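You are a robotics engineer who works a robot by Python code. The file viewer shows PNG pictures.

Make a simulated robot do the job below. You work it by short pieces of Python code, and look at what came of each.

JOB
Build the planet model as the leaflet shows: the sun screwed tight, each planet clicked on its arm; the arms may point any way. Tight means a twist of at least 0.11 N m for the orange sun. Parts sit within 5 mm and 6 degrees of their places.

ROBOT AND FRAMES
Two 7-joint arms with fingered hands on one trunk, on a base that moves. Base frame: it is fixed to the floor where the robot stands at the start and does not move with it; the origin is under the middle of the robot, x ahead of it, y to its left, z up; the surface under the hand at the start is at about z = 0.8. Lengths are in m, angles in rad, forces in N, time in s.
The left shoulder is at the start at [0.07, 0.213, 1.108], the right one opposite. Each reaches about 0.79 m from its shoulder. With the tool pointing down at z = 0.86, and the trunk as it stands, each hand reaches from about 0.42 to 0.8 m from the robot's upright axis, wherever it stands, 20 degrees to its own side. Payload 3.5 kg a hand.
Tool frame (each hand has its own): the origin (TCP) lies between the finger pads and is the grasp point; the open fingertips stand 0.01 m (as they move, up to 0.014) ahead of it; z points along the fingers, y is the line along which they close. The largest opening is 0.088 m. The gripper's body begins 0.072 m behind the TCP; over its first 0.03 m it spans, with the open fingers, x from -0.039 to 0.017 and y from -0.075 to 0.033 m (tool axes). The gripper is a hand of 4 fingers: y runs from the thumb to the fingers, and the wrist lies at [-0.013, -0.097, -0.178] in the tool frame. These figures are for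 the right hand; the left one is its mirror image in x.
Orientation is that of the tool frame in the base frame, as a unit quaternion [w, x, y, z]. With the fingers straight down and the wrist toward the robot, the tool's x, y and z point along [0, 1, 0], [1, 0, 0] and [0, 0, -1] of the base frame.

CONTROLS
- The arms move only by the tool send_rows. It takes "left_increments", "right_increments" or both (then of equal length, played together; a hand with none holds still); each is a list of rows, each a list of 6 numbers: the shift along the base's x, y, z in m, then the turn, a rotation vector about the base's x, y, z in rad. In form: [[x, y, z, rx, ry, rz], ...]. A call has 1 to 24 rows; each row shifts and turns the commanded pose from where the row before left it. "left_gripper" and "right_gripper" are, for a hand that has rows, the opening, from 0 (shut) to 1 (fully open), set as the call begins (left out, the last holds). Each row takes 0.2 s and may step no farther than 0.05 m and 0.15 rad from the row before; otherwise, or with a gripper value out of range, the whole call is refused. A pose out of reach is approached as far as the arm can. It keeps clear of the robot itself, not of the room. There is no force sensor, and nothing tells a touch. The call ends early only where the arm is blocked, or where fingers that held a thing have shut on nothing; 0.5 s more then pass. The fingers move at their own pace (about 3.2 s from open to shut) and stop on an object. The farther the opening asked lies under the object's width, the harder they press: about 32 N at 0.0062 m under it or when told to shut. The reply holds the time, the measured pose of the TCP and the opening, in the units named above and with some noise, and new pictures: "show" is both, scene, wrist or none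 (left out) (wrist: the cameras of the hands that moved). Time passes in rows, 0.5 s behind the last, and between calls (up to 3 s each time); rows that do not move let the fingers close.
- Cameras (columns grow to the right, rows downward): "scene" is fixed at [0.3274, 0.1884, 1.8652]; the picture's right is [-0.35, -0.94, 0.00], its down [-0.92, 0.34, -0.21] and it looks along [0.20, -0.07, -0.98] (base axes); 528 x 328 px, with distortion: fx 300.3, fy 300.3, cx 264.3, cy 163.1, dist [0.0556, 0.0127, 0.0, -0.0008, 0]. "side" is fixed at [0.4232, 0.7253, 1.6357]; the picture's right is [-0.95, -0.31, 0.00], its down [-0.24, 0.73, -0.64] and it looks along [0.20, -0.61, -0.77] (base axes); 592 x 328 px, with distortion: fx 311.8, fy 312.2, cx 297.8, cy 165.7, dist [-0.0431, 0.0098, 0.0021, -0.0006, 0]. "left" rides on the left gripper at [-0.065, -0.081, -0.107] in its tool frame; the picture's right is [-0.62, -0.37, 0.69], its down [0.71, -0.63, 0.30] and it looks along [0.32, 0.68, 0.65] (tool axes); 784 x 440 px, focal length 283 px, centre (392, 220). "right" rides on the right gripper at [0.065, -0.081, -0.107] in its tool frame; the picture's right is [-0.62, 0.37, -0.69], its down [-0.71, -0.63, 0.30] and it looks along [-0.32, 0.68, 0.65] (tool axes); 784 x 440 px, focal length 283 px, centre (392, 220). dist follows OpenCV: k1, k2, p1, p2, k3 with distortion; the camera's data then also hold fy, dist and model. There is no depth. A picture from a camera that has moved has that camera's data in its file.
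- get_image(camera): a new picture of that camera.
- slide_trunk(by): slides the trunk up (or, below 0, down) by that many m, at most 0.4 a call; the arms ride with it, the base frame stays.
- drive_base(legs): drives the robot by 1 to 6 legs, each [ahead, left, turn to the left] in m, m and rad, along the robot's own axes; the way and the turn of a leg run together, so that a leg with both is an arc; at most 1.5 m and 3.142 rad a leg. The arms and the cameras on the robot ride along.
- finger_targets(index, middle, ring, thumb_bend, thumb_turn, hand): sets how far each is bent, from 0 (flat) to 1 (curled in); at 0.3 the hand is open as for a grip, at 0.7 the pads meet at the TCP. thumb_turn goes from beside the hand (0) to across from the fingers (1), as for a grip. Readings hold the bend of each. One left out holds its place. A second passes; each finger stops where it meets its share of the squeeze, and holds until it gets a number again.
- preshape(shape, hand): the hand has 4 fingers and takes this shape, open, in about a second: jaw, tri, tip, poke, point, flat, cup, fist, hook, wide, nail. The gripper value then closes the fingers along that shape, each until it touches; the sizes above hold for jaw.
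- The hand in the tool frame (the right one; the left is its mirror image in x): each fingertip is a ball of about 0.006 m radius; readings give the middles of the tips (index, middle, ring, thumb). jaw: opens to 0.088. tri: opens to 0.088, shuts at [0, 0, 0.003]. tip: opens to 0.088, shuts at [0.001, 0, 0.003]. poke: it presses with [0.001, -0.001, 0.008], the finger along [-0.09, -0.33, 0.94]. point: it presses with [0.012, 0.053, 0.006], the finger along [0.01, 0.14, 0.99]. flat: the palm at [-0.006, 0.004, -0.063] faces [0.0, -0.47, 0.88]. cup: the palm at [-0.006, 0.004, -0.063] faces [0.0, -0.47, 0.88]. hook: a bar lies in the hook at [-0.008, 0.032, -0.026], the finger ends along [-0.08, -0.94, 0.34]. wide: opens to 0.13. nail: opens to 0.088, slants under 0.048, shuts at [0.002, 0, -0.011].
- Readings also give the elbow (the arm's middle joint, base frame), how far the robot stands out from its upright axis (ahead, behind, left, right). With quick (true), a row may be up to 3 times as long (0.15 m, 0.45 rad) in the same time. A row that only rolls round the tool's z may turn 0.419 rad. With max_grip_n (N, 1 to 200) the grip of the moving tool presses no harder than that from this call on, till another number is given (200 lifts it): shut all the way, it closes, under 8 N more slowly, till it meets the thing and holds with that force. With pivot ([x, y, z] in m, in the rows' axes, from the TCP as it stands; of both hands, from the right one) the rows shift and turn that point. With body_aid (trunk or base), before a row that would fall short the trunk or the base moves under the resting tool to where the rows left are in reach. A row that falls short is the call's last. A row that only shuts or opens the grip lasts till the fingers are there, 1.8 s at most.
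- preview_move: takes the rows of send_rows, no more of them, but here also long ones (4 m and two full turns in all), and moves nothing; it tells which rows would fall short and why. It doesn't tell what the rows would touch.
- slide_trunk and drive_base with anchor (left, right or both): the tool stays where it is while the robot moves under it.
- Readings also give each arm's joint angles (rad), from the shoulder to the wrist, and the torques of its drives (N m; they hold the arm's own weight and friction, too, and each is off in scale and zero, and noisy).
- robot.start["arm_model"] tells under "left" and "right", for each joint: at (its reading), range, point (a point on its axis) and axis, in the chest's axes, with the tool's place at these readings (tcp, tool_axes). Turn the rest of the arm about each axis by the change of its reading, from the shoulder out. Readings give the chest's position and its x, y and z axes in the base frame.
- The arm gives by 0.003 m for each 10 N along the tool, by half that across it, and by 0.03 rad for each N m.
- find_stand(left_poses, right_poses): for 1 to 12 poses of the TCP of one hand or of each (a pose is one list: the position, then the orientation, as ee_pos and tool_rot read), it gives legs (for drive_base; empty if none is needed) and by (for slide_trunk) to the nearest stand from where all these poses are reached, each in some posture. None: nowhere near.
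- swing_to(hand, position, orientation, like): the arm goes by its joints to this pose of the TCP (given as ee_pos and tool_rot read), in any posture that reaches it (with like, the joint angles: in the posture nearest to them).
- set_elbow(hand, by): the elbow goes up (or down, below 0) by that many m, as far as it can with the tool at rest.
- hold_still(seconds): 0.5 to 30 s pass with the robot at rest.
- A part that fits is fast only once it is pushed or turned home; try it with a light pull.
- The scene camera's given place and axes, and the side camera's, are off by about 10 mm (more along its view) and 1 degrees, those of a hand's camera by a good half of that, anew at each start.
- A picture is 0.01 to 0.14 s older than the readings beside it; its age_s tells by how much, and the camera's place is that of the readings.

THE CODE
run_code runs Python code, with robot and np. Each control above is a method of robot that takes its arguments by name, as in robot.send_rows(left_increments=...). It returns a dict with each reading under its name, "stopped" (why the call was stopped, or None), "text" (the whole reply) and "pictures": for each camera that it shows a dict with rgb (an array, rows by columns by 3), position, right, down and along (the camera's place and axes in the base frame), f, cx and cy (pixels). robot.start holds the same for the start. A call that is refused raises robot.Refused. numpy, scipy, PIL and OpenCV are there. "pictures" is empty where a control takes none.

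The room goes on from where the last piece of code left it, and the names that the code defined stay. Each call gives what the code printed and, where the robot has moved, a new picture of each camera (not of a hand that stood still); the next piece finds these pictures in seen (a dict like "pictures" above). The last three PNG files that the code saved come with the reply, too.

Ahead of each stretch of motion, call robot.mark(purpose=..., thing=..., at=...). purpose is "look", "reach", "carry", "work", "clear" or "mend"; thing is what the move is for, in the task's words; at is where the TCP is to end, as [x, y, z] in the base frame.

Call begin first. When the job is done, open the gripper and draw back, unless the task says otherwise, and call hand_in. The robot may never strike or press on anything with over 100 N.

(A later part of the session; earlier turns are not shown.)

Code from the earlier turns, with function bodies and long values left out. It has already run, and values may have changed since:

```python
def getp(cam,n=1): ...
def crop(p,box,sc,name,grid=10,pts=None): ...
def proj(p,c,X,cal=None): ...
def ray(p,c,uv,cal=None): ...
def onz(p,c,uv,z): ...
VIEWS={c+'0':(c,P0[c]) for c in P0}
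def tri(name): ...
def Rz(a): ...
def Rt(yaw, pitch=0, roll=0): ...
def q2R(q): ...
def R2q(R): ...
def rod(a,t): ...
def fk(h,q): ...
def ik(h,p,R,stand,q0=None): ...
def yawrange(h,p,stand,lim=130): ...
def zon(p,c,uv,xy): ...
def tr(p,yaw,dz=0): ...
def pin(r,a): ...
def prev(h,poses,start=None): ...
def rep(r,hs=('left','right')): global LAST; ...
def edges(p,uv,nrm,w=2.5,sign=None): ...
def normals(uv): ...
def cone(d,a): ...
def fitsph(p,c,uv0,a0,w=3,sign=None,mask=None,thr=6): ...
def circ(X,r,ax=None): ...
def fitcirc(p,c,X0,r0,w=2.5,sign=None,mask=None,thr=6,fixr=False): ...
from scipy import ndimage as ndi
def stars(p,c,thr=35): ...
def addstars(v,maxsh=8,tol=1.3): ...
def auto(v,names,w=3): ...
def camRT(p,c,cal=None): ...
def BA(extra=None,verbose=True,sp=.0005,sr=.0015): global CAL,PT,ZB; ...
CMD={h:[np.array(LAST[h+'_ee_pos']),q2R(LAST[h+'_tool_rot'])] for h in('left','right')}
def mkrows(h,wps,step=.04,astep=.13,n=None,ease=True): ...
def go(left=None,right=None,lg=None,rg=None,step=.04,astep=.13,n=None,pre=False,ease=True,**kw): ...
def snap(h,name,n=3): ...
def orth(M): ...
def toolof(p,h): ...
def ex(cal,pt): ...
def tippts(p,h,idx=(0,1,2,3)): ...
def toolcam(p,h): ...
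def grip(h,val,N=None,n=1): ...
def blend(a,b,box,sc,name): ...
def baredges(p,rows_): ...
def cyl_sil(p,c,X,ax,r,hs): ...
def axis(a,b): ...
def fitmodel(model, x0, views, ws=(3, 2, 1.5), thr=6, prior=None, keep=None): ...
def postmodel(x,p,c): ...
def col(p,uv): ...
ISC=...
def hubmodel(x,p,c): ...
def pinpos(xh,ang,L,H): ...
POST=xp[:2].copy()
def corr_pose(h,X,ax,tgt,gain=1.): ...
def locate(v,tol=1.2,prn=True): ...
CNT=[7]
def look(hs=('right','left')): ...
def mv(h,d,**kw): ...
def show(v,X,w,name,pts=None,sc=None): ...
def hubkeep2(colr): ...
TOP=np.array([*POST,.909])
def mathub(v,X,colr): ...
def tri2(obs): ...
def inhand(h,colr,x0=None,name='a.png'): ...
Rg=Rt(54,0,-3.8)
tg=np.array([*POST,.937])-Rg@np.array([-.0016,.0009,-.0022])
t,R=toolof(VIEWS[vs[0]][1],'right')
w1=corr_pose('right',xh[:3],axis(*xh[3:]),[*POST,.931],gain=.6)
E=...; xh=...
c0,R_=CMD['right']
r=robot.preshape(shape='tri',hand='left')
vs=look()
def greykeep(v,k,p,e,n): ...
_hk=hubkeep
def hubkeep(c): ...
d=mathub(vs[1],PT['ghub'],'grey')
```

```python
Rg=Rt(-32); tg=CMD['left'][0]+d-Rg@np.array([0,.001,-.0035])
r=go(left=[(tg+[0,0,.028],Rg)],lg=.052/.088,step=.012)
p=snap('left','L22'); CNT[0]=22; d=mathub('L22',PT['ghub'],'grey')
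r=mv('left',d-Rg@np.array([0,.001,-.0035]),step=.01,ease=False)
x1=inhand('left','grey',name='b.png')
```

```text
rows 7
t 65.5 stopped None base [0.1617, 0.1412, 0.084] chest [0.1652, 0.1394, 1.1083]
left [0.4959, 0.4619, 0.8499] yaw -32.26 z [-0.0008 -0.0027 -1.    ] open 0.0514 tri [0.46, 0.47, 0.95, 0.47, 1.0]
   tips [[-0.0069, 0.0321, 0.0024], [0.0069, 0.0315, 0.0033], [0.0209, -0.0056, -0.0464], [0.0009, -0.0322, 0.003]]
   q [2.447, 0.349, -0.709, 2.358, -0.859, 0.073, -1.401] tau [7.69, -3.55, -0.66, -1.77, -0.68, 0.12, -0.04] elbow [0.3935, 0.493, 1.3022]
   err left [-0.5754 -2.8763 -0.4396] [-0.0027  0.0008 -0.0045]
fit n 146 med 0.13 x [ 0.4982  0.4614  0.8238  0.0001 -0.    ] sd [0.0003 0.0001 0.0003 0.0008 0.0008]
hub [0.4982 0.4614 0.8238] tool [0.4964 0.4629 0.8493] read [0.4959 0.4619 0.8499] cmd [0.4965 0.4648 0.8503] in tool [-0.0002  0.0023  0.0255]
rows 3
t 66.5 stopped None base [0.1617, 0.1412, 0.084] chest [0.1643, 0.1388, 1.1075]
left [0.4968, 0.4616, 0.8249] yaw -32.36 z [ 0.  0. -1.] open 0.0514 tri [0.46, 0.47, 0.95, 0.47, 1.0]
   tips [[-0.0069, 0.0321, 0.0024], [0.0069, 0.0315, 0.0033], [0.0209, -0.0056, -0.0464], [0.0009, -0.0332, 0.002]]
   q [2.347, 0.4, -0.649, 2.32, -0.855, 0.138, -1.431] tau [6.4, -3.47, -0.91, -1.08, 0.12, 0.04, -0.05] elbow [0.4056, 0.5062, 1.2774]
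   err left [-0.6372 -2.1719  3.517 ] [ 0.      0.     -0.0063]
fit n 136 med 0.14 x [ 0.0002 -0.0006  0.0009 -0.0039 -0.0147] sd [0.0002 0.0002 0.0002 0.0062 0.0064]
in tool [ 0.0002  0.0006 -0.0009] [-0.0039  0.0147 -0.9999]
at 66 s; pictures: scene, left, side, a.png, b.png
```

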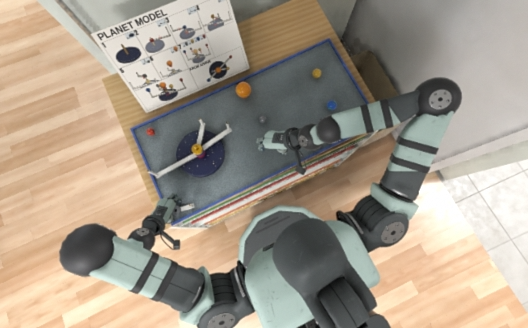

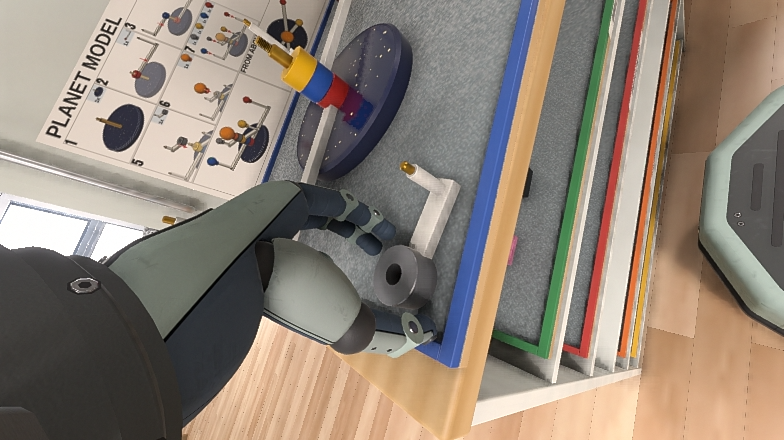

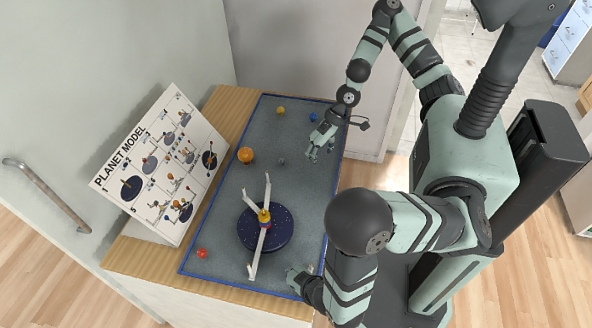

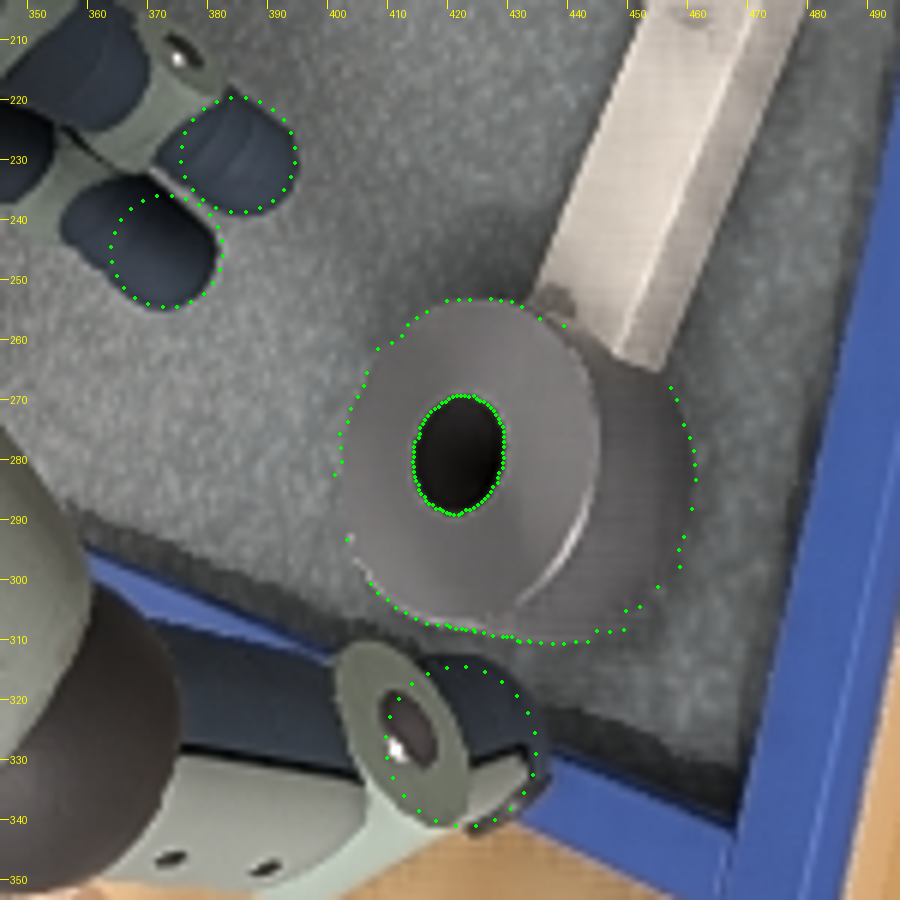

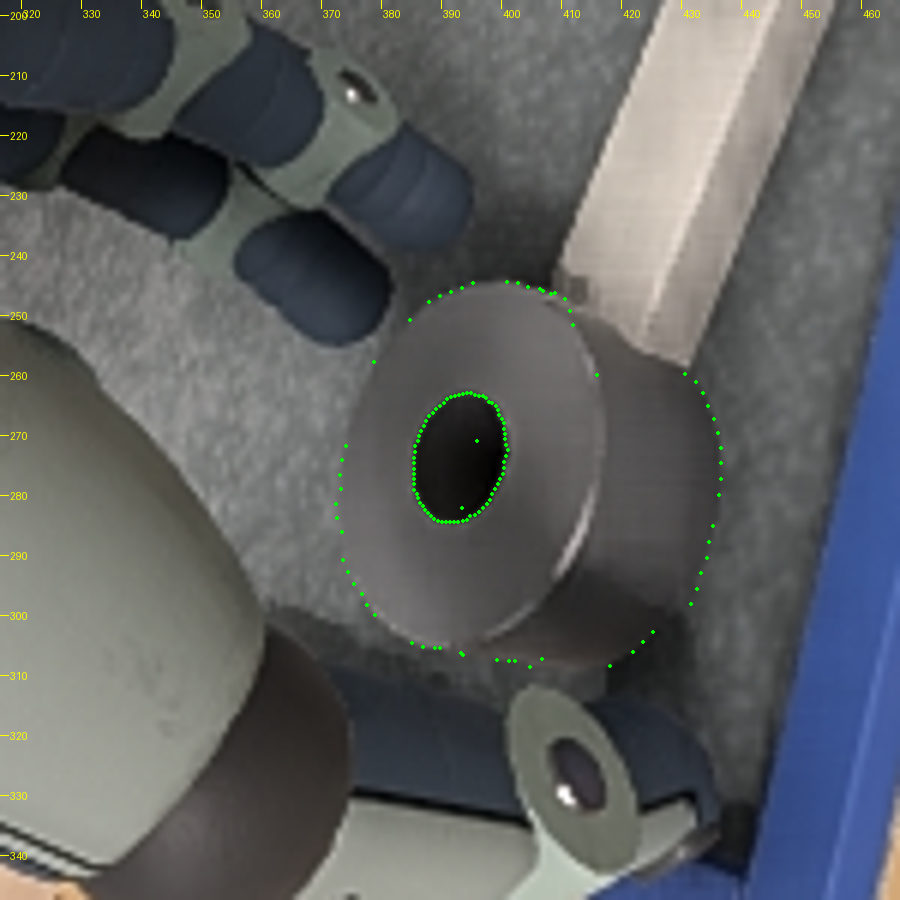

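```python
r=grip('left',.041/.088,13)
x1=inhand('left','grey',x1,name='b.png')
```

```text
t 67.9 stopped None base [0.1617, 0.1412, 0.084] chest [0.1665, 0.1398, 1.108]
left [0.4958, 0.4622, 0.8224] yaw -32.36 z [ 0.0019 -0.0035 -1.    ] open 0.041 tri [0.51, 0.52, 0.95, 0.51, 1.0]
   tips [[-0.007, 0.0259, 0.0042], [0.007, 0.0259, 0.0027], [0.021, -0.0058, -0.0466], [0.0003, -0.0286, 0.0028]]
   q [2.342, 0.408, -0.648, 2.318, -0.859, 0.14, -1.44] tau [8.46, -3.23, -0.92, -1.27, -0.75, 0.03, -0.09] elbow [0.4074, 0.5069, 1.2756]
fit n 84 med 0.45 x [ 0.0014 -0.0013  0.0036  0.0709  0.093 ] sd [0.0003 0.0004 0.0005 0.0093 0.0085]
in tool [ 0.0014  0.0013 -0.0036] [ 0.0704 -0.0924 -0.9932]
at 68 s; pictures: scene, left, side, b.png
```

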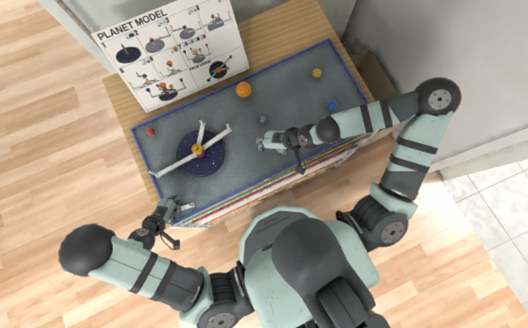

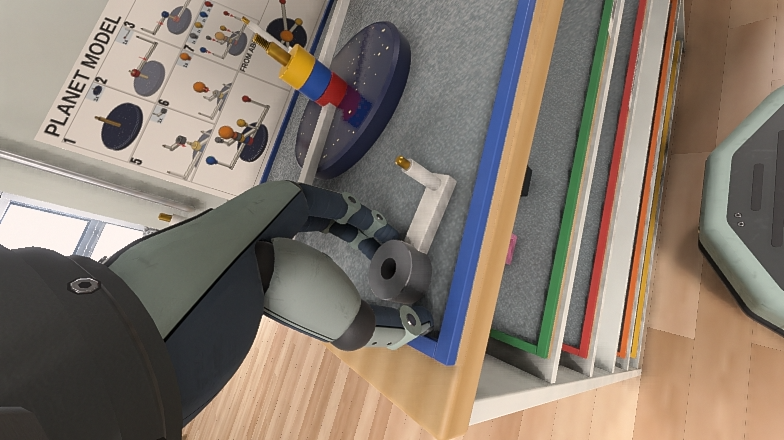

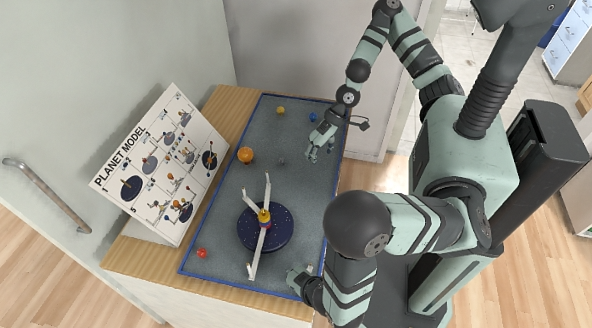

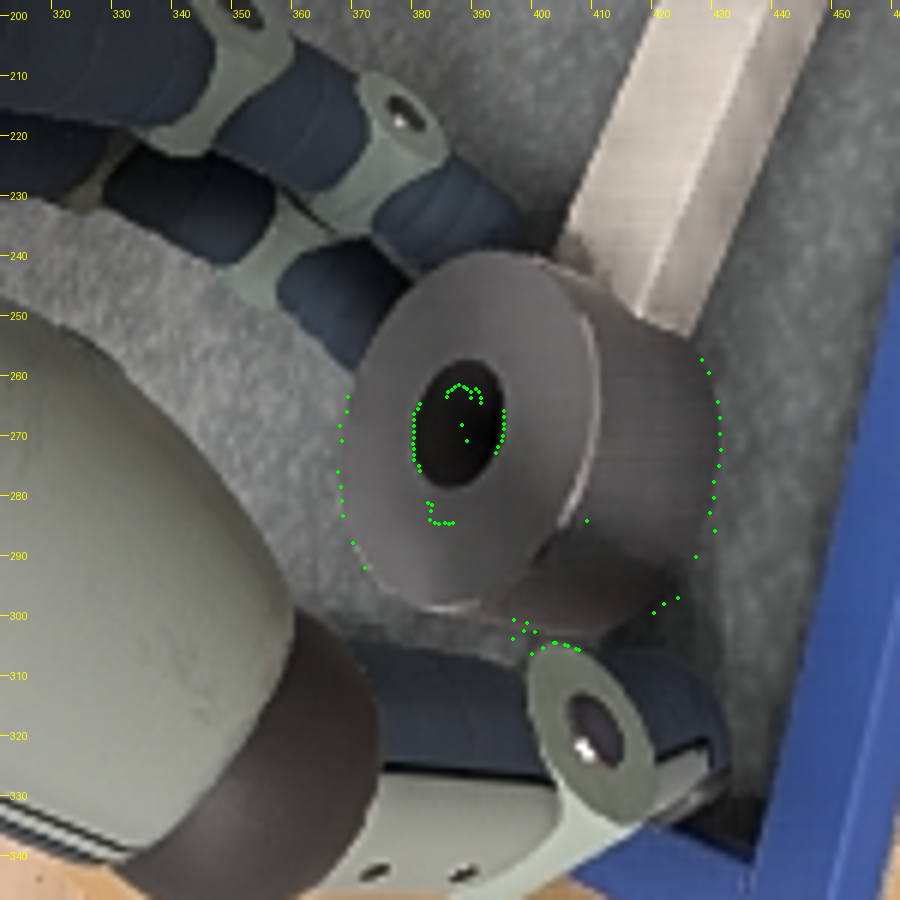

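```python
def holeinit(h,p,z):
    q=toolcam(p,h); g=ndi.gaussian_filter(p['rgb'].astype(float).sum(2),4); u=proj(q,h,np.array([0,.001,z])).astype(int)
    s=g[u[1]-14:u[1]+15,u[0]-14:u[0]+15]; j,i=np.unravel_index(s.argmin(),s.shape)
    X=onz(q,h,(u[0]-14+i,u[1]-14+j),z); return [X[0],-X[1],-X[2],0,0]
x1=inhand('left','grey',holeinit('left',VIEWS['tmp'][1],-.0035))
r=mv('left',CMD['left'][1]@np.array([x1[0],-x1[1]-.001,0]),lg=0,max_grip_n=13,n=2)
r=grip('left',0,13)
x1=inhand('left','grey',holeinit('left',snap('left','tmp'),-.003))
if LAST['left_opening']>.02 and LAST['left_opening']<.031:
    robot.mark(purpose='carry',thing='grey arm',at=[0.659,0.322,0.894])
    r=mv('left',[0.003,-.002,.05],step=.02,ease=False)
    x2=inhand('left','grey',x1,'b.png')
```

```text
fit n 126 med 0.12 x [-0.0001 -0.0037  0.0036 -0.0083 -0.0152] sd [0.0002 0.0002 0.0003 0.0062 0.0067]
in tool [-0.0002  0.0037 -0.0036] [-0.0083  0.0152 -0.9998]
rows 2
t 69.5 stopped None base [0.1617, 0.1412, 0.084] chest [0.1665, 0.1398, 1.108]
left [0.5002, 0.4595, 0.8212] yaw -32.36 z [ 0.0019 -0.0035 -1.    ] open 0.0267 tri [0.58, 0.59, 0.99, 0.57, 1.0]
   tips [[-0.0079, 0.0192, 0.0026], [0.0071, 0.0194, 0.0027], [0.0216, -0.0057, -0.0513], [0.0001, -0.0213, 0.0021]]
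   q [2.339, 0.403, -0.637, 2.314, -0.855, 0.145, -1.428] tau [8.4, -3.22, -0.87, -1.29, -0.75, 0.05, -0.06] elbow [0.4098, 0.505, 1.2726]
   err left [ 0.5185 -2.6884 -0.183 ] [-0.0035 -0.0019 -0.0063]
t 70.1 stopped None base [0.1617, 0.1412, 0.084] chest [0.1664, 0.1398, 1.108]
left [0.5002, 0.4595, 0.8212] yaw -32.36 z [ 0.0019 -0.0035 -1.    ] open 0.0272 tri [0.58, 0.59, 1.0, 0.57, 1.0]
   tips [[-0.0079, 0.0192, 0.0026], [0.0071, 0.0194, 0.0027], [0.0215, -0.0049, -0.0541], [0.0001, -0.0213, 0.0021]]
   q [2.339, 0.403, -0.637, 2.314, -0.855, 0.145, -1.428] tau [8.56, -3.7, -0.81, -1.2, -0.74, 0.06, -0.06] elbow [0.4098, 0.505, 1.2726]
fit n 103 med 0.16 x [-0.0009 -0.0006  0.0041 -0.0175 -0.0252] sd [0.0002 0.0003 0.0003 0.0085 0.0104]
in tool [-0.0009  0.0006 -0.0041] [-0.0174  0.0252 -0.9995]
rows 3
t 71.2 stopped None base [0.1617, 0.1412, 0.084] chest [0.1657, 0.139, 1.1078]
left [0.5015, 0.4584, 0.8718] yaw -32.36 z [ 0.0002 -0.0045 -1.    ] open 0.0272 tri [0.58, 0.59, 1.0, 0.57, 1.0]
   tips [[-0.0079, 0.0192, 0.0026], [0.0071, 0.0194, 0.0027], [0.021, -0.0037, -0.0555], [0.0001, -0.0213, 0.0021]]
   q [2.51, 0.281, -0.728, 2.374, -0.864, 0.03, -1.337] tau [7.48, -3.25, -0.81, -2.09, -0.63, 0.19, -0.1] elbow [0.387, 0.4738, 1.3197]
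   err left [-1.1815 -1.7884  0.417 ] [-0.0045 -0.0002 -0.0063]
fit n 111 med 0.12 x [-0.0007 -0.0009  0.0036 -0.016  -0.0147] sd [0.0002 0.0002 0.0003 0.0075 0.009 ]
in tool [-0.0007  0.0009 -0.0036] [-0.016   0.0147 -0.9998]
at 71 s; pictures: scene, left, side, a.png, b.png
```

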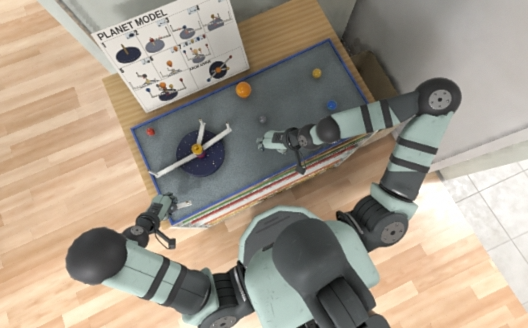

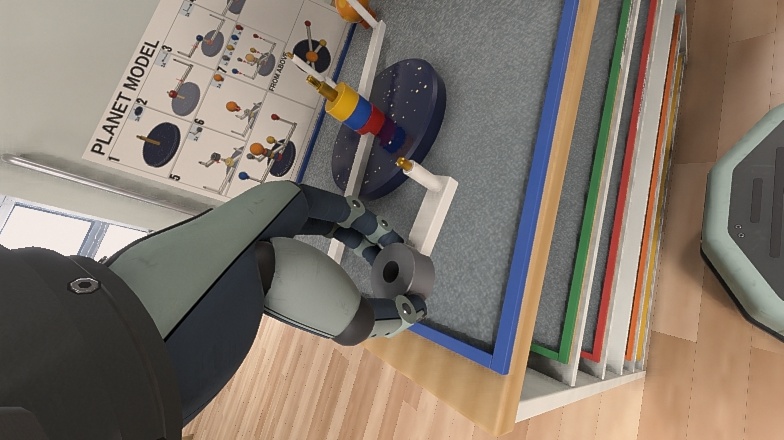

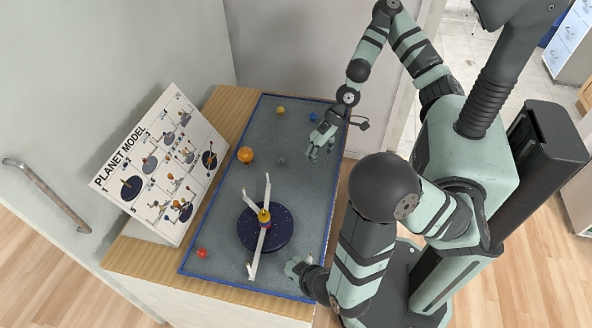

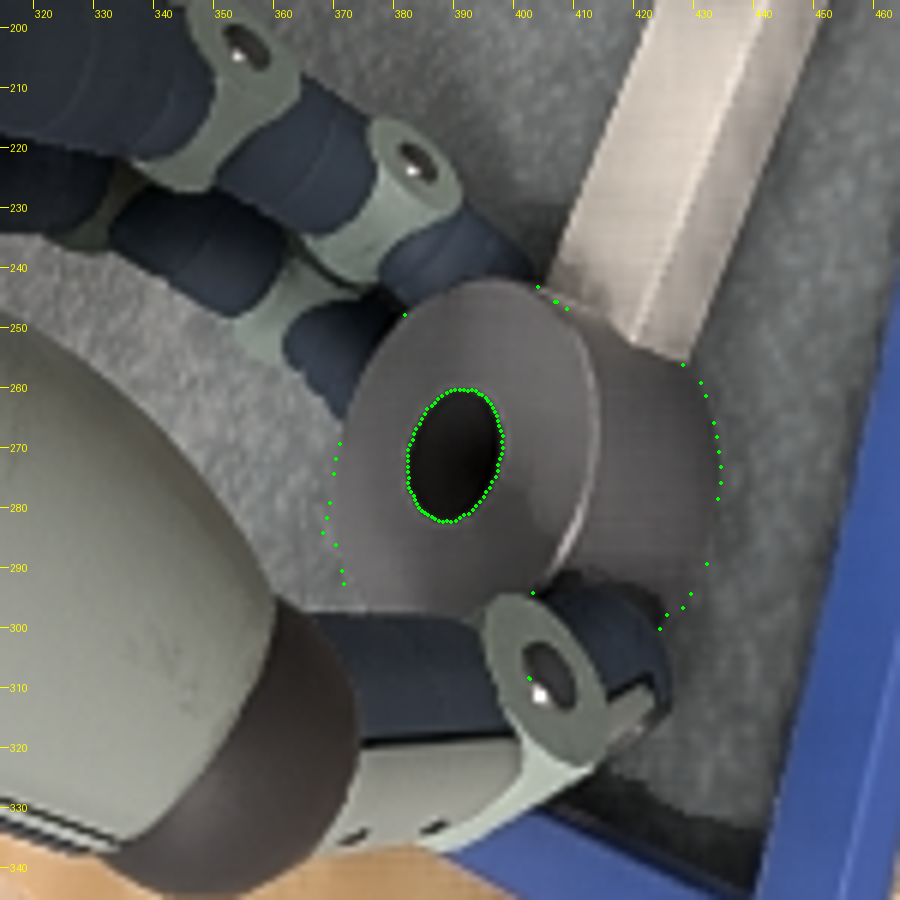

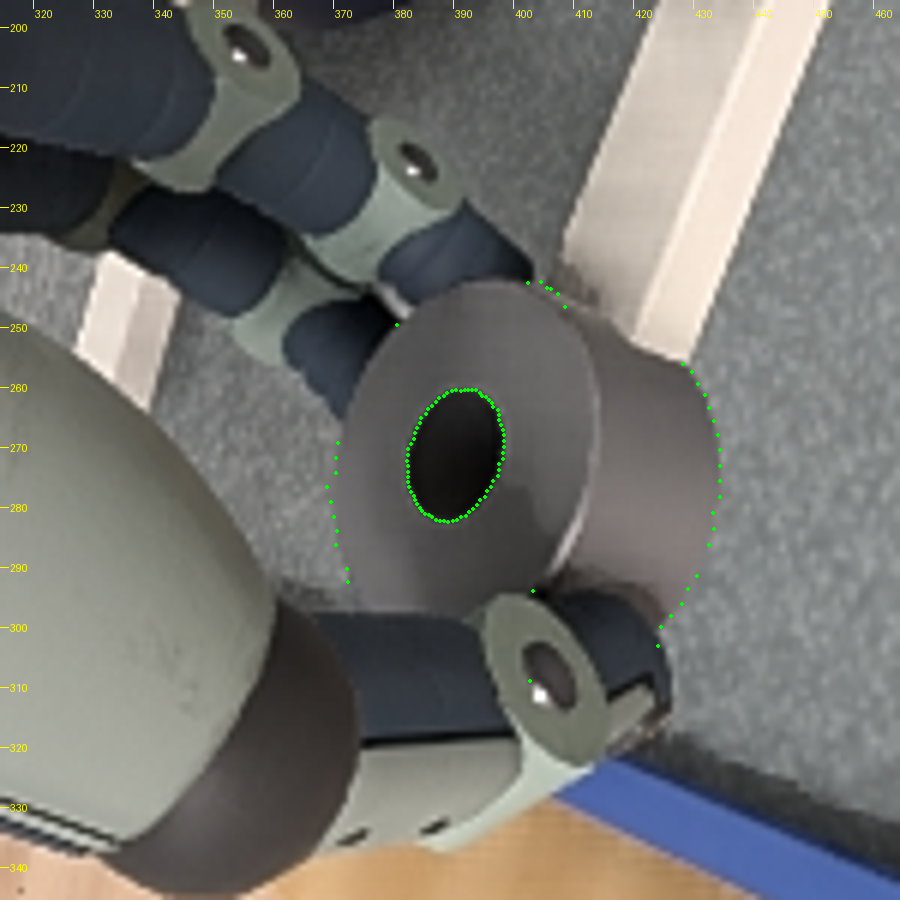

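```python
Rg=Rt(-45); tg=np.array([*POST,.937])-Rg@np.array([-.0007,.0009,-.0036])
r=go(left=[([.55,.42,.93],Rt(-36)),([.635,.342,.955],Rt(-44)),(tg+[0,0,.010],Rg),(tg,Rg)],step=.033)
vs=look(['left','right']); t,R=toolof(VIEWS[vs[0]][1],'left')
xh,E=fitmodel(hubmodel,[*(t+R@[-.0007,.0009,-.0036]),0,0],vs,ws=(4,2.5,1.5),keep=lambda v,k,p,e,n: greykeep(v,k,p,e,n)&((k>0)|(v[0]=='L')))
print('in tool',R.T@(xh[:3]-t),R.T@axis(*xh[3:]))
def hubpts(v,x):
    c,p=VIEWS[v]; return list(np.concatenate([proj(p,c,m[0][::3]) for m in hubmodel(x,p,c)]))
show(vs[0],xh[:3],75,'a.png',E[vs[0]]);show(vs[1],xh[:3]-[0,0,.015],45,'b.png',hubpts(vs[1],xh)+[proj(VIEWS[vs[1]][1],'right',TOP)])
```

```text
rows 10
t 73.6 stopped None base [0.1617, 0.1412, 0.084] chest [0.1662, 0.1389, 1.1079]
left [0.6579, 0.3209, 0.9332] yaw -45.08 z [ 0.0045 -0.0003 -1.    ] open 0.0272 tri [0.58, 0.59, 1.0, 0.57, 1.0]
   tips [[-0.0079, 0.0192, 0.0026], [0.0073, 0.0185, 0.0028], [0.021, -0.0037, -0.0555], [-0.0008, -0.0212, 0.0019]]
   q [2.487, -0.094, -0.271, 1.895, -0.771, -0.129, -0.689] tau [12.01, 1.34, -1.6, -4.08, -0.53, 0.43, -0.1] elbow [0.4189, 0.3564, 1.3239]
   err left [-0.9676 -2.3973 -0.2   ] [-0.0003 -0.0045 -0.0014]
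L23 stars 42 matched 37 shift [ 0.5632 -3.9472]
  corr [-0.0005  0.0024 -0.0011  0.      0.0003  0.0021] med 0.04958580135729562
R23 stars 20 matched 17 shift [-0.3463  1.0169]
  corr [ 0.0006 -0.0009  0.0001  0.0003  0.0004  0.0003] med 0.132701490029703
fit n 115 med 0.14 x [ 0.6576  0.3218  0.9379 -0.0087 -0.0152] sd [0.0002 0.     0.0001 0.0063 0.0082]
in tool [ 0.0007 -0.0011 -0.004 ] [-0.0164  0.0081 -0.9998]
at 74 s; pictures: scene, left, side, a.png, b.png
```

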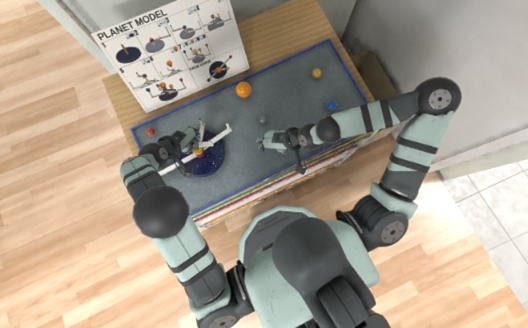

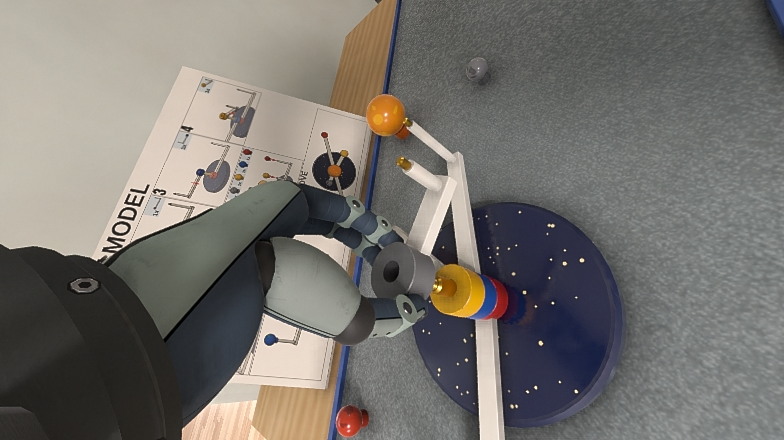

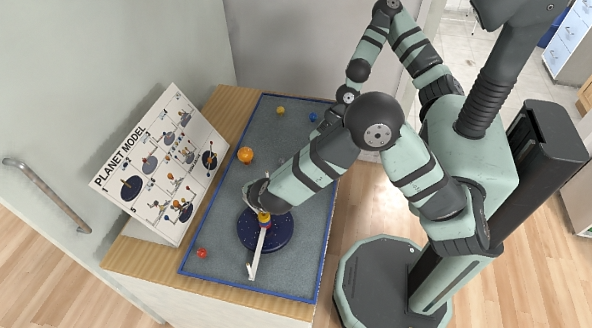

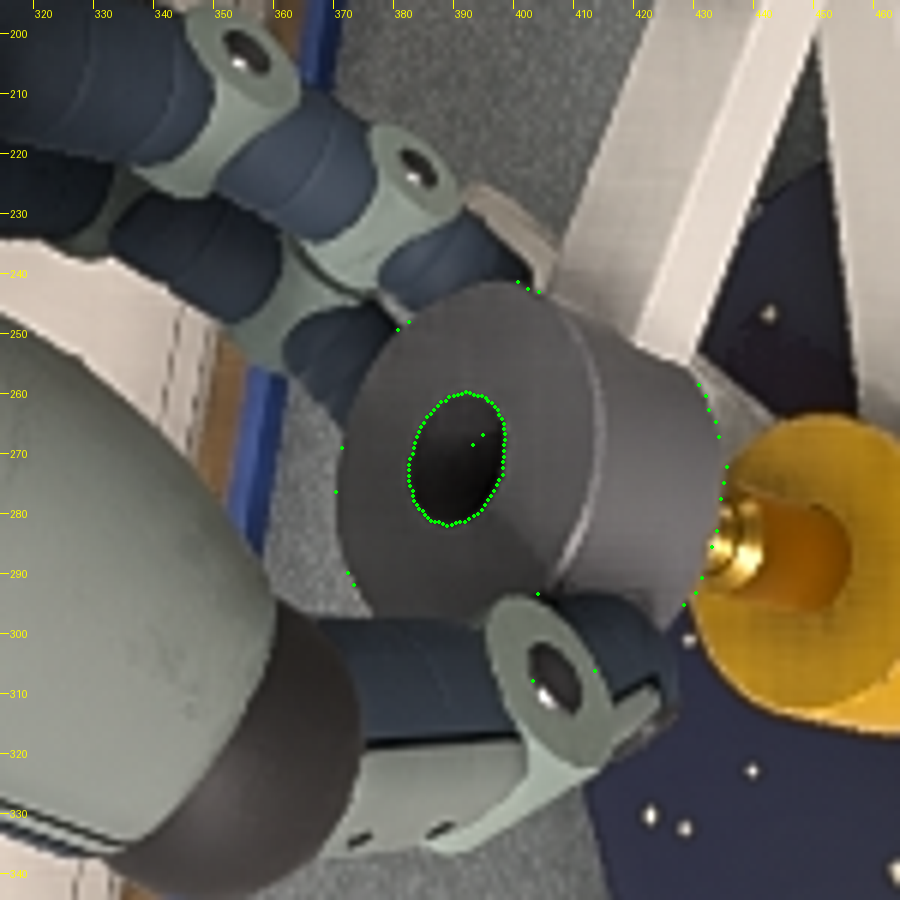

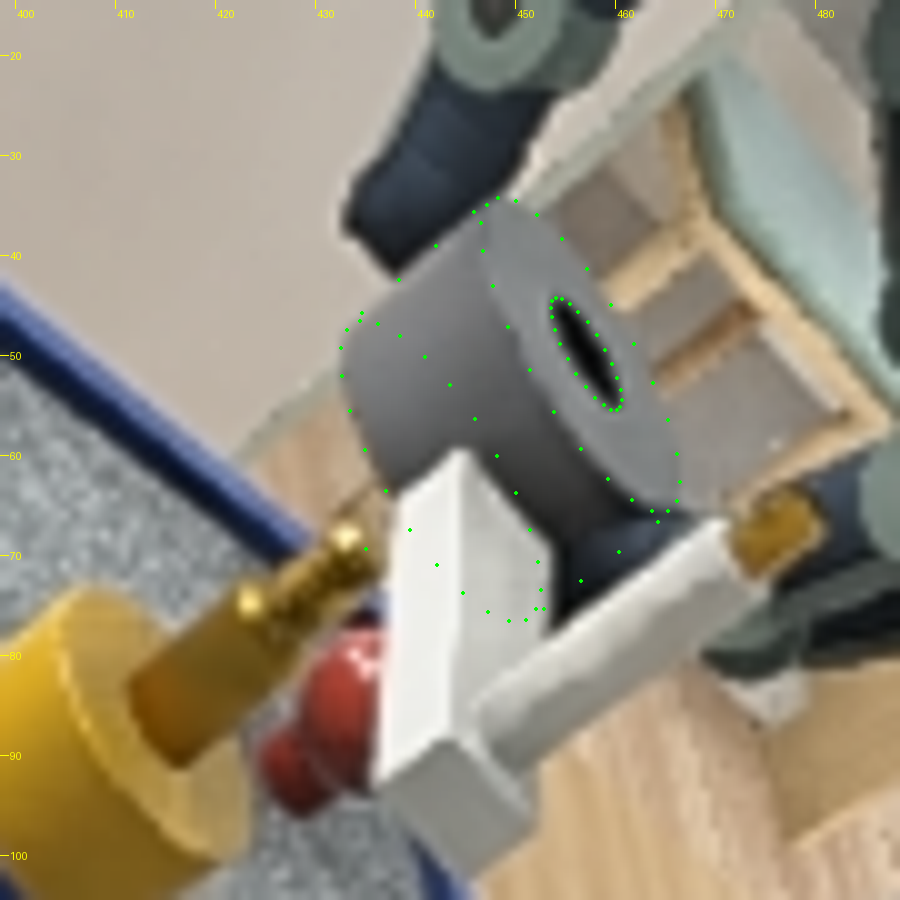

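```python
w1=corr_pose('left',xh[:3],axis(*xh[3:]),[*POST,.932],gain=.4)
r=go(left=[w1,(w1[0]-[0,0,.014],w1[1])],step=.0055,ease=False)
vs=look(['left','right'])
xh,E=fitmodel(hubmodel,[*POST,.918,0,0],vs,ws=(3,2,1.5),keep=greykeep)
if abs(xh[2]-.918)<.002 and np.linalg.norm(xh[:2]-POST)<.002:
    c0,R_=CMD['left']; c1=c0+[*(POST-xh[:2]),-.002]
    r=go(left=[(c1,R_),(c1+[0,0,.8965-xh[2]+.002],R_)],step=.0035,ease=False)
    vs=look(['left','right']); xh,E=fitmodel(hubmodel,[*POST,.897,0,0],vs,ws=(3,2,1.5),keep=greykeep)
show(vs[0],xh[:3],75,'a.png',E[vs[0]]);show(vs[1],xh[:3]-[0,0,.015],45,'b.png',hubpts(vs[1],np.r_[POST,.897,0,0]))
```

```text
rows 4
t 74.8 stopped None base [0.1617, 0.1412, 0.084] chest [0.1667, 0.1388, 1.1069]
left [0.6602, 0.3229, 0.9137] yaw -45.23 z [-0.0007 -0.0089 -1.    ] open 0.0272 tri [0.58, 0.59, 1.0, 0.57, 1.0]
   tips [[-0.0079, 0.0192, 0.0026], [0.0073, 0.0185, 0.0028], [0.021, -0.0037, -0.0555], [-0.0008, -0.0212, 0.0019]]
   q [2.426, -0.08, -0.267, 1.88, -0.768, -0.094, -0.712] tau [12.36, 1.08, -1.39, -3.99, -0.46, 0.4, -0.1] elbow [0.4335, 0.3609, 1.3079]
   err left [-0.0907 -0.7217  0.1854] [-0.0028 -0.0029 -0.004 ]
L24 stars 41 matched 36 shift [ 0.3416 -2.2548]
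  corr [-0.0002  0.0018  0.0002  0.      0.0002  0.0006] med 0.06597967422126771
R24 stars 18 matched 15 shift [-0.3506  0.7613]
  corr [ 0.0006 -0.0008  0.      0.0002  0.0003  0.0005] med 0.1224458514525353
fit n 193 med 0.12 x [0.6598 0.3227 0.9173 0.0095 0.0092] sd [0.0001 0.     0.0001 0.0063 0.0077]
rows 7
t 76.4 stopped None base [0.1617, 0.1412, 0.084] chest [0.1664, 0.1388, 1.1069]
left [0.6594, 0.321, 0.8919] yaw -45.23 z [-0.0007 -0.0089 -1.    ] open 0.0272 tri [0.58, 0.59, 1.0, 0.57, 1.0]
   tips [[-0.0079, 0.0192, 0.0026], [0.0073, 0.0185, 0.0028], [0.021, -0.0037, -0.0555], [-0.0008, -0.0212, 0.0019]]
   q [2.374, -0.077, -0.258, 1.878, -0.757, -0.047, -0.735] tau [12.04, 0.99, -1.02, -4.13, -0.48, 0.33, -0.08] elbow [0.4395, 0.3631, 1.3005]
   err left [-0.0959 -2.0653 -0.809 ] [-0.0028 -0.0029 -0.004 ]
L25 stars 40 matched 35 shift [ 0.9274 -3.0743]
  corr [-0.001   0.0015 -0.0011 -0.0001  0.0002  0.0011] med 0.05649080804984408
R25 stars 16 matched 15 shift [-0.5301  1.1321]
  corr [ 0.0008 -0.0012  0.0003  0.0003  0.0003  0.0004] med 0.11517393207669176
fit n 158 med 0.27 x [ 0.6589  0.3216  0.8974  0.0712 -0.091 ] sd [0.0001 0.0001 0.0001 0.0058 0.0072]
at 76 s; pictures: scene, left, side, a.png, b.png
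```

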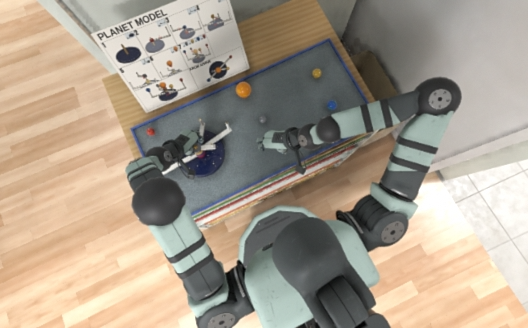

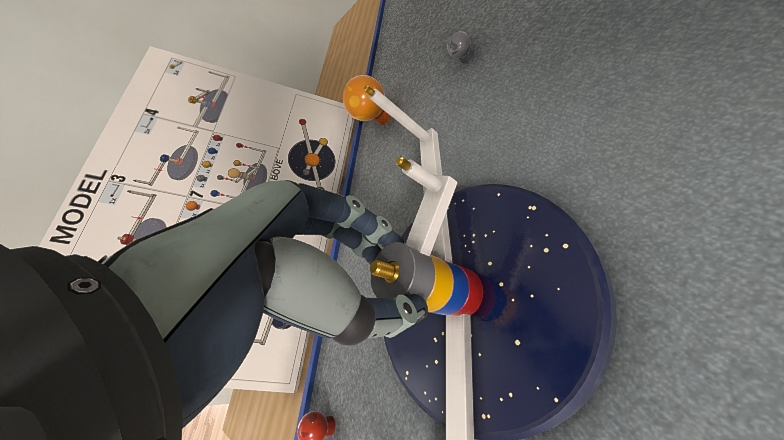

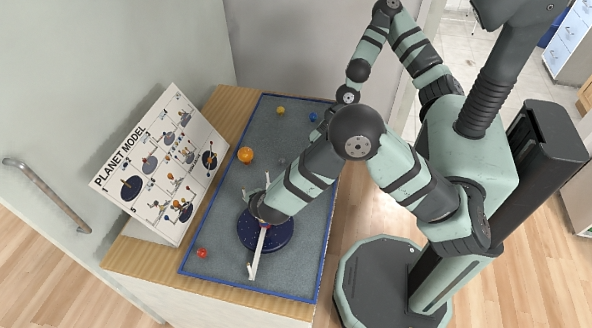

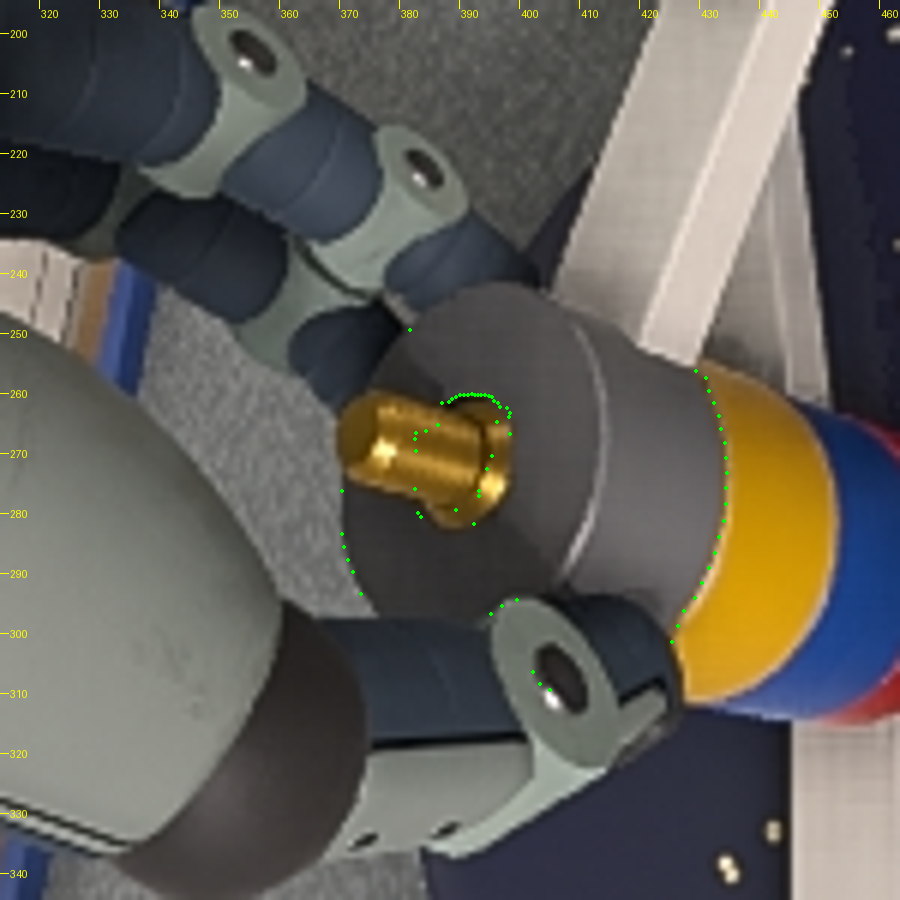

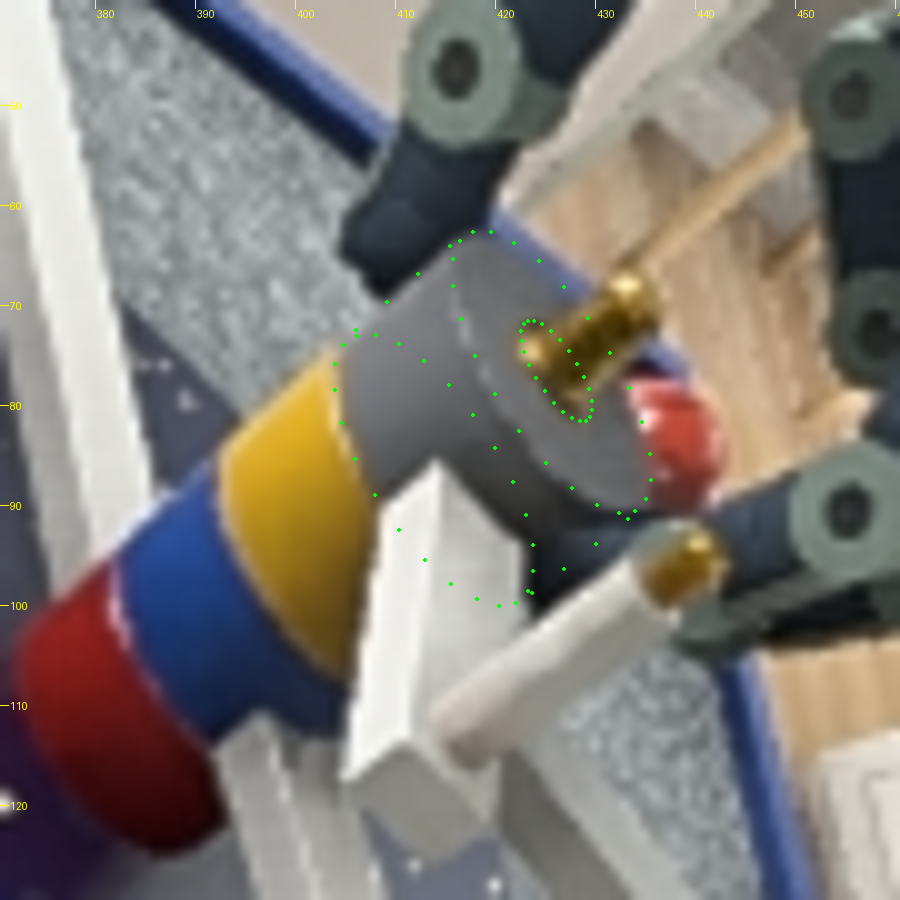

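```python
SUN=PT['sun']
def pv(h,wps): return prev(h,[list(w[0])+R2q(w[1]) for w in wps],start=CMD[h]).split('\n')[0]
c0=CMD['left'][0]
for y in [-20,-30,-40,-50]:
    print(y,pv('left',[(c0+[0,0,.07],Rt(-45)),(SUN+[0,0,.1],Rt(y)),(SUN,Rt(y))]))
T=np.array([*POST,.945])
base=[(c0+[0,0,.07],Rt(-45)),(SUN+[0,0,.1],Rt(-35)),(SUN,Rt(-35)),(SUN+[0,0,.13],Rt(-35))]
for y0 in [60,90,120,150]:
    ys=list(range(y0,-200,-15))
    print(y0,pv('left',base+[((SUN+T)/2+[0,0,.08],Rt((y0-35)/2))]+[(T,Rt(y)) for y in ys[:19]]))
ys=list(range(-45,-220,-10));print(pv('left',[(T,Rt(y)) for y in ys]))
stand=np.array([.1655,.14,1.108,4.8]); q=np.array(LAST['left_joint angles'])
for y in list(range(-45,-181,-15)):
    q,e,el=ik('left',T,Rt(y),stand,q); print(y,q,round(e,1),el)
q=np.array(LAST['left_joint angles'])
for y in list(range(-45,181,15)):
    q,e,el=ik('left',T,Rt(y),stand,q); print(y,q,round(e,1),el)
```

```text
-20 every row is in reach
-30 every row is in reach
-40 every row is in reach
-50 every row is in reach
60 every row is in reach
90 every row is in reach
120 left hand would fall short: row 6, 7 (row 6: the arm would meet the robot's body; short by 0.101 m and 0.96 rad; another posture of the arm reaches the last pose; with body_aid the robot looks for a place from which the rows are in reach)
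150 left hand would fall short: row 5, 6, 7, 8, 9, 10 (row 5: the arm would meet the robot's body; short by 0.021 m and 0.244 rad; another posture of the arm reaches the last pose; with body_aid the robot looks for a place from which the rows are in reach)
every row is in reach
-45 [ 2.5253  0.0289 -0.1416  1.8878 -0.5988 -0.2013 -0.7337] 0.0 [0.4062 0.3865 1.3328]
-60 [ 2.4655  0.1224 -0.0994  1.772  -0.6401 -0.3979 -0.9456] 0.0 [0.4157 0.4137 1.319 ]
-75 [ 2.3924  0.1778 -0.0538  1.6366 -0.6928 -0.6067 -1.1087] 0.0 [0.4277 0.4296 1.3016]
-90 [ 2.3089  0.2136  0.0099  1.4884 -0.7407 -0.824  -1.2428] 0.0 [0.441  0.4393 1.2815]
-105 [ 2.2179  0.2348  0.0957  1.3348 -0.7768 -1.0485 -1.3627] 0.0 [0.4547 0.4442 1.2593]
-120 [ 2.125   0.2395  0.1987  1.1852 -0.794  -1.2769 -1.4851] 0.0 [0.4679 0.4438 1.2363]
-135 [ 2.0456  0.2211  0.2977  1.0575 -0.7719 -1.4938 -1.6436] 0.0 [0.4791 0.4366 1.2168]
-150 [ 2.0027  0.1697  0.3417  0.9704 -0.7056 -1.6636 -1.8707] 0.0 [0.4871 0.4211 1.2066]
-165 [ 1.9933  0.0919  0.3099  0.9187 -0.6567 -1.7725 -2.1245] 0.0 [0.4919 0.3995 1.2046]
-180 [ 1.9986  0.0066  0.2319  0.8917 -0.6839 -1.8333 -2.3387] 0.0 [0.494  0.3766 1.2058]
-45 [ 2.5253  0.0289 -0.1416  1.8878 -0.5988 -0.2013 -0.7337] 0.0 [0.4062 0.3865 1.3328]
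-30 [ 2.5898  0.0797  0.0036  1.9911 -0.3113 -0.0677 -0.5581] 0.0 [0.3903 0.3961 1.344 ]
-15 [ 2.6107  0.1483  0.1932  2.0537  0.032   0.0381 -0.3317] 0.0 [0.3829 0.4102 1.3467]
0 [ 2.5672  0.2171  0.4203  2.0702  0.4197  0.0976 -0.0703] 0.0 [0.3892 0.4247 1.3384]
15 [2.4854 0.2242 0.6142 2.0401 0.7595 0.0934 0.2091] 0.0 [0.4058 0.4234 1.3252]
30 [2.4342 0.1438 0.6958 1.9734 0.962  0.0086 0.4827] 0.0 [0.4198 0.3991 1.3183]
45 [ 2.4136  0.0254  0.6921  1.8779  1.0577 -0.1429  0.7181] 0.0 [0.4276 0.3647 1.3145]
60 [ 2.3911 -0.089   0.6545  1.7554  1.115  -0.3294  0.9017] 0.0 [0.4333 0.3323 1.3069]
75 [ 2.3549 -0.1922  0.5928  1.6087  1.1628 -0.5344  1.0387] 0.0 [0.4393 0.3042 1.2942]
90 [ 2.3042 -0.2918  0.4935  1.4432  1.2017 -0.7603  1.1401] 0.0 [0.4458 0.2789 1.2764]
105 [ 2.2187 -0.3814  0.3608  1.2454  1.2819 -1.      1.1795] 0.0 [0.4552 0.2583 1.2502]
120 [ 2.1306 -0.3814  0.3108  1.0877  1.4461 -1.1366  1.1851] 9.7 [0.4673 0.2606 1.2292]
135 [ 2.209  -0.3814  0.1529  1.2023  0.971  -1.3785  1.723 ] 19.0 [0.4587 0.264  1.2481]
150 [ 2.161  -0.3814 -0.052   1.0991  0.259  -1.6489  2.4824] 0.0 [0.4667 0.2702 1.2376]
165 [ 2.1025 -0.3056  0.0111  1.0008  0.4208 -1.7433  2.5797] 0.0 [0.4781 0.2906 1.2266]
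180 [ 2.0562 -0.2373  0.0786  0.9221  0.5974 -1.8036  2.6627] 0.0 [0.4861 0.3088 1.217 ]
at 76 s; pictures: scene, side
```

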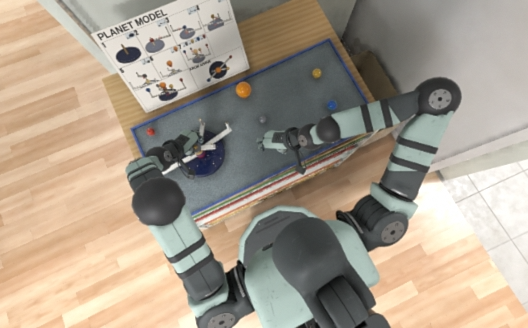

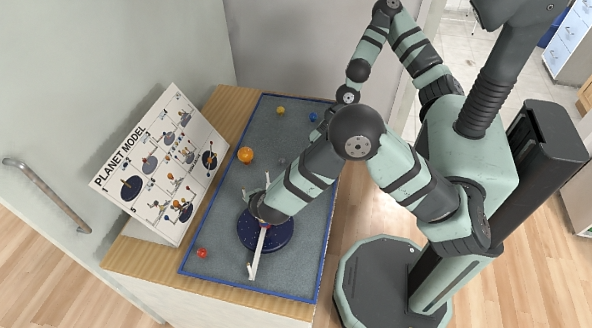

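```python
robot.mark(purpose='clear',thing='grey arm',at=[0.659,0.322,0.96])
r=grip('left',.046/.088)
robot.mark(purpose='reach',thing='sun',at=[float(v) for v in SUN])
c0,R_=CMD['left']
r=go(left=[(c0+[0,0,.06],R_),([.70,.27,.975],Rt(-42)),([.80,.125,.95],Rt(-36)),(SUN+[0,0,.05],Rt(-35))],lg=.076/.088,step=.035)
p=snap('left','L26');CNT[0]=26
ISC['sun']=lambda C:(C[:,0]>2*C[:,2])&(C[:,1]>1.4*C[:,2])&(C[:,0]>60)
def ball(v,X,rad,w=5,nm='a.png',sign=None,mask=None,thr=6):
    h,p=VIEWS[v]; t=camRT(p,h)[1]; f=fitsph(p,h,proj(p,h,X),np.arcsin(rad/np.linalg.norm(X-t)),w,sign=sign,mask=mask,thr=thr)
    C=t+f['d']*rad/np.sin(f['a']); print('ball',C,'at z',onz(p,h,f['uv'],X[2]),f['n'],round(f['rms'],2))
    if nm: show(v,C,90,nm,f['e'])
    return C,f
C,f=ball('L26',SUN,.027,sign=[1,0,-1]); t,R=toolof(p,'left'); print(t,R.T@(C-t))
```

```text
t 77.8 stopped None base [0.1617, 0.1412, 0.084] chest [0.1665, 0.1387, 1.1069]
left [0.6594, 0.3211, 0.8919] yaw -45.23 z [-0.0007 -0.0089 -1.    ] open 0.0455 tri [0.49, 0.49, 0.96, 0.49, 1.0]
   tips [[-0.008, 0.0293, 0.003], [0.0074, 0.0291, 0.0025], [0.0211, -0.006, -0.0485], [0.0009, -0.0305, 0.0027]]
   q [2.374, -0.077, -0.258, 1.878, -0.757, -0.047, -0.735] tau [12.12, 1.04, -1.33, -3.99, -0.46, 0.3, -0.07] elbow [0.4395, 0.3631, 1.3005]
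rows 13
t 80.9 stopped None base [0.1617, 0.1412, 0.084] chest [0.166, 0.1379, 1.1068]
left [0.8202, 0.0965, 0.8973] yaw -35.23 z [-0.0009 -0.0027 -1.    ] open 0.0768 tri [0.35, 0.35, 0.95, 0.35, 0.98]
   tips [[-0.0069, 0.0436, 0.0038], [0.0068, 0.0437, 0.0031], [0.0205, -0.0055, -0.0473], [-0.0001, -0.0449, 0.0031]]
   q [1.937, -0.37, 0.197, 0.801, -0.143, -0.482, -0.195] tau [15.9, 3.12, 0.06, -5.91, -0.09, 0.54, -0.09] elbow [0.4881, 0.265, 1.1784]
   err left [ 0.1175 -3.2539  1.3825] [-0.0027  0.0009 -0.004 ]
ball [0.8139 0.0976 0.8551] at z [0.8204 0.0981 0.8459] 3 0.07
[0.8189 0.0971 0.8956] [-0.0024 -0.0044  0.0404]
at 81 s; pictures: scene, left, side, a.png
```

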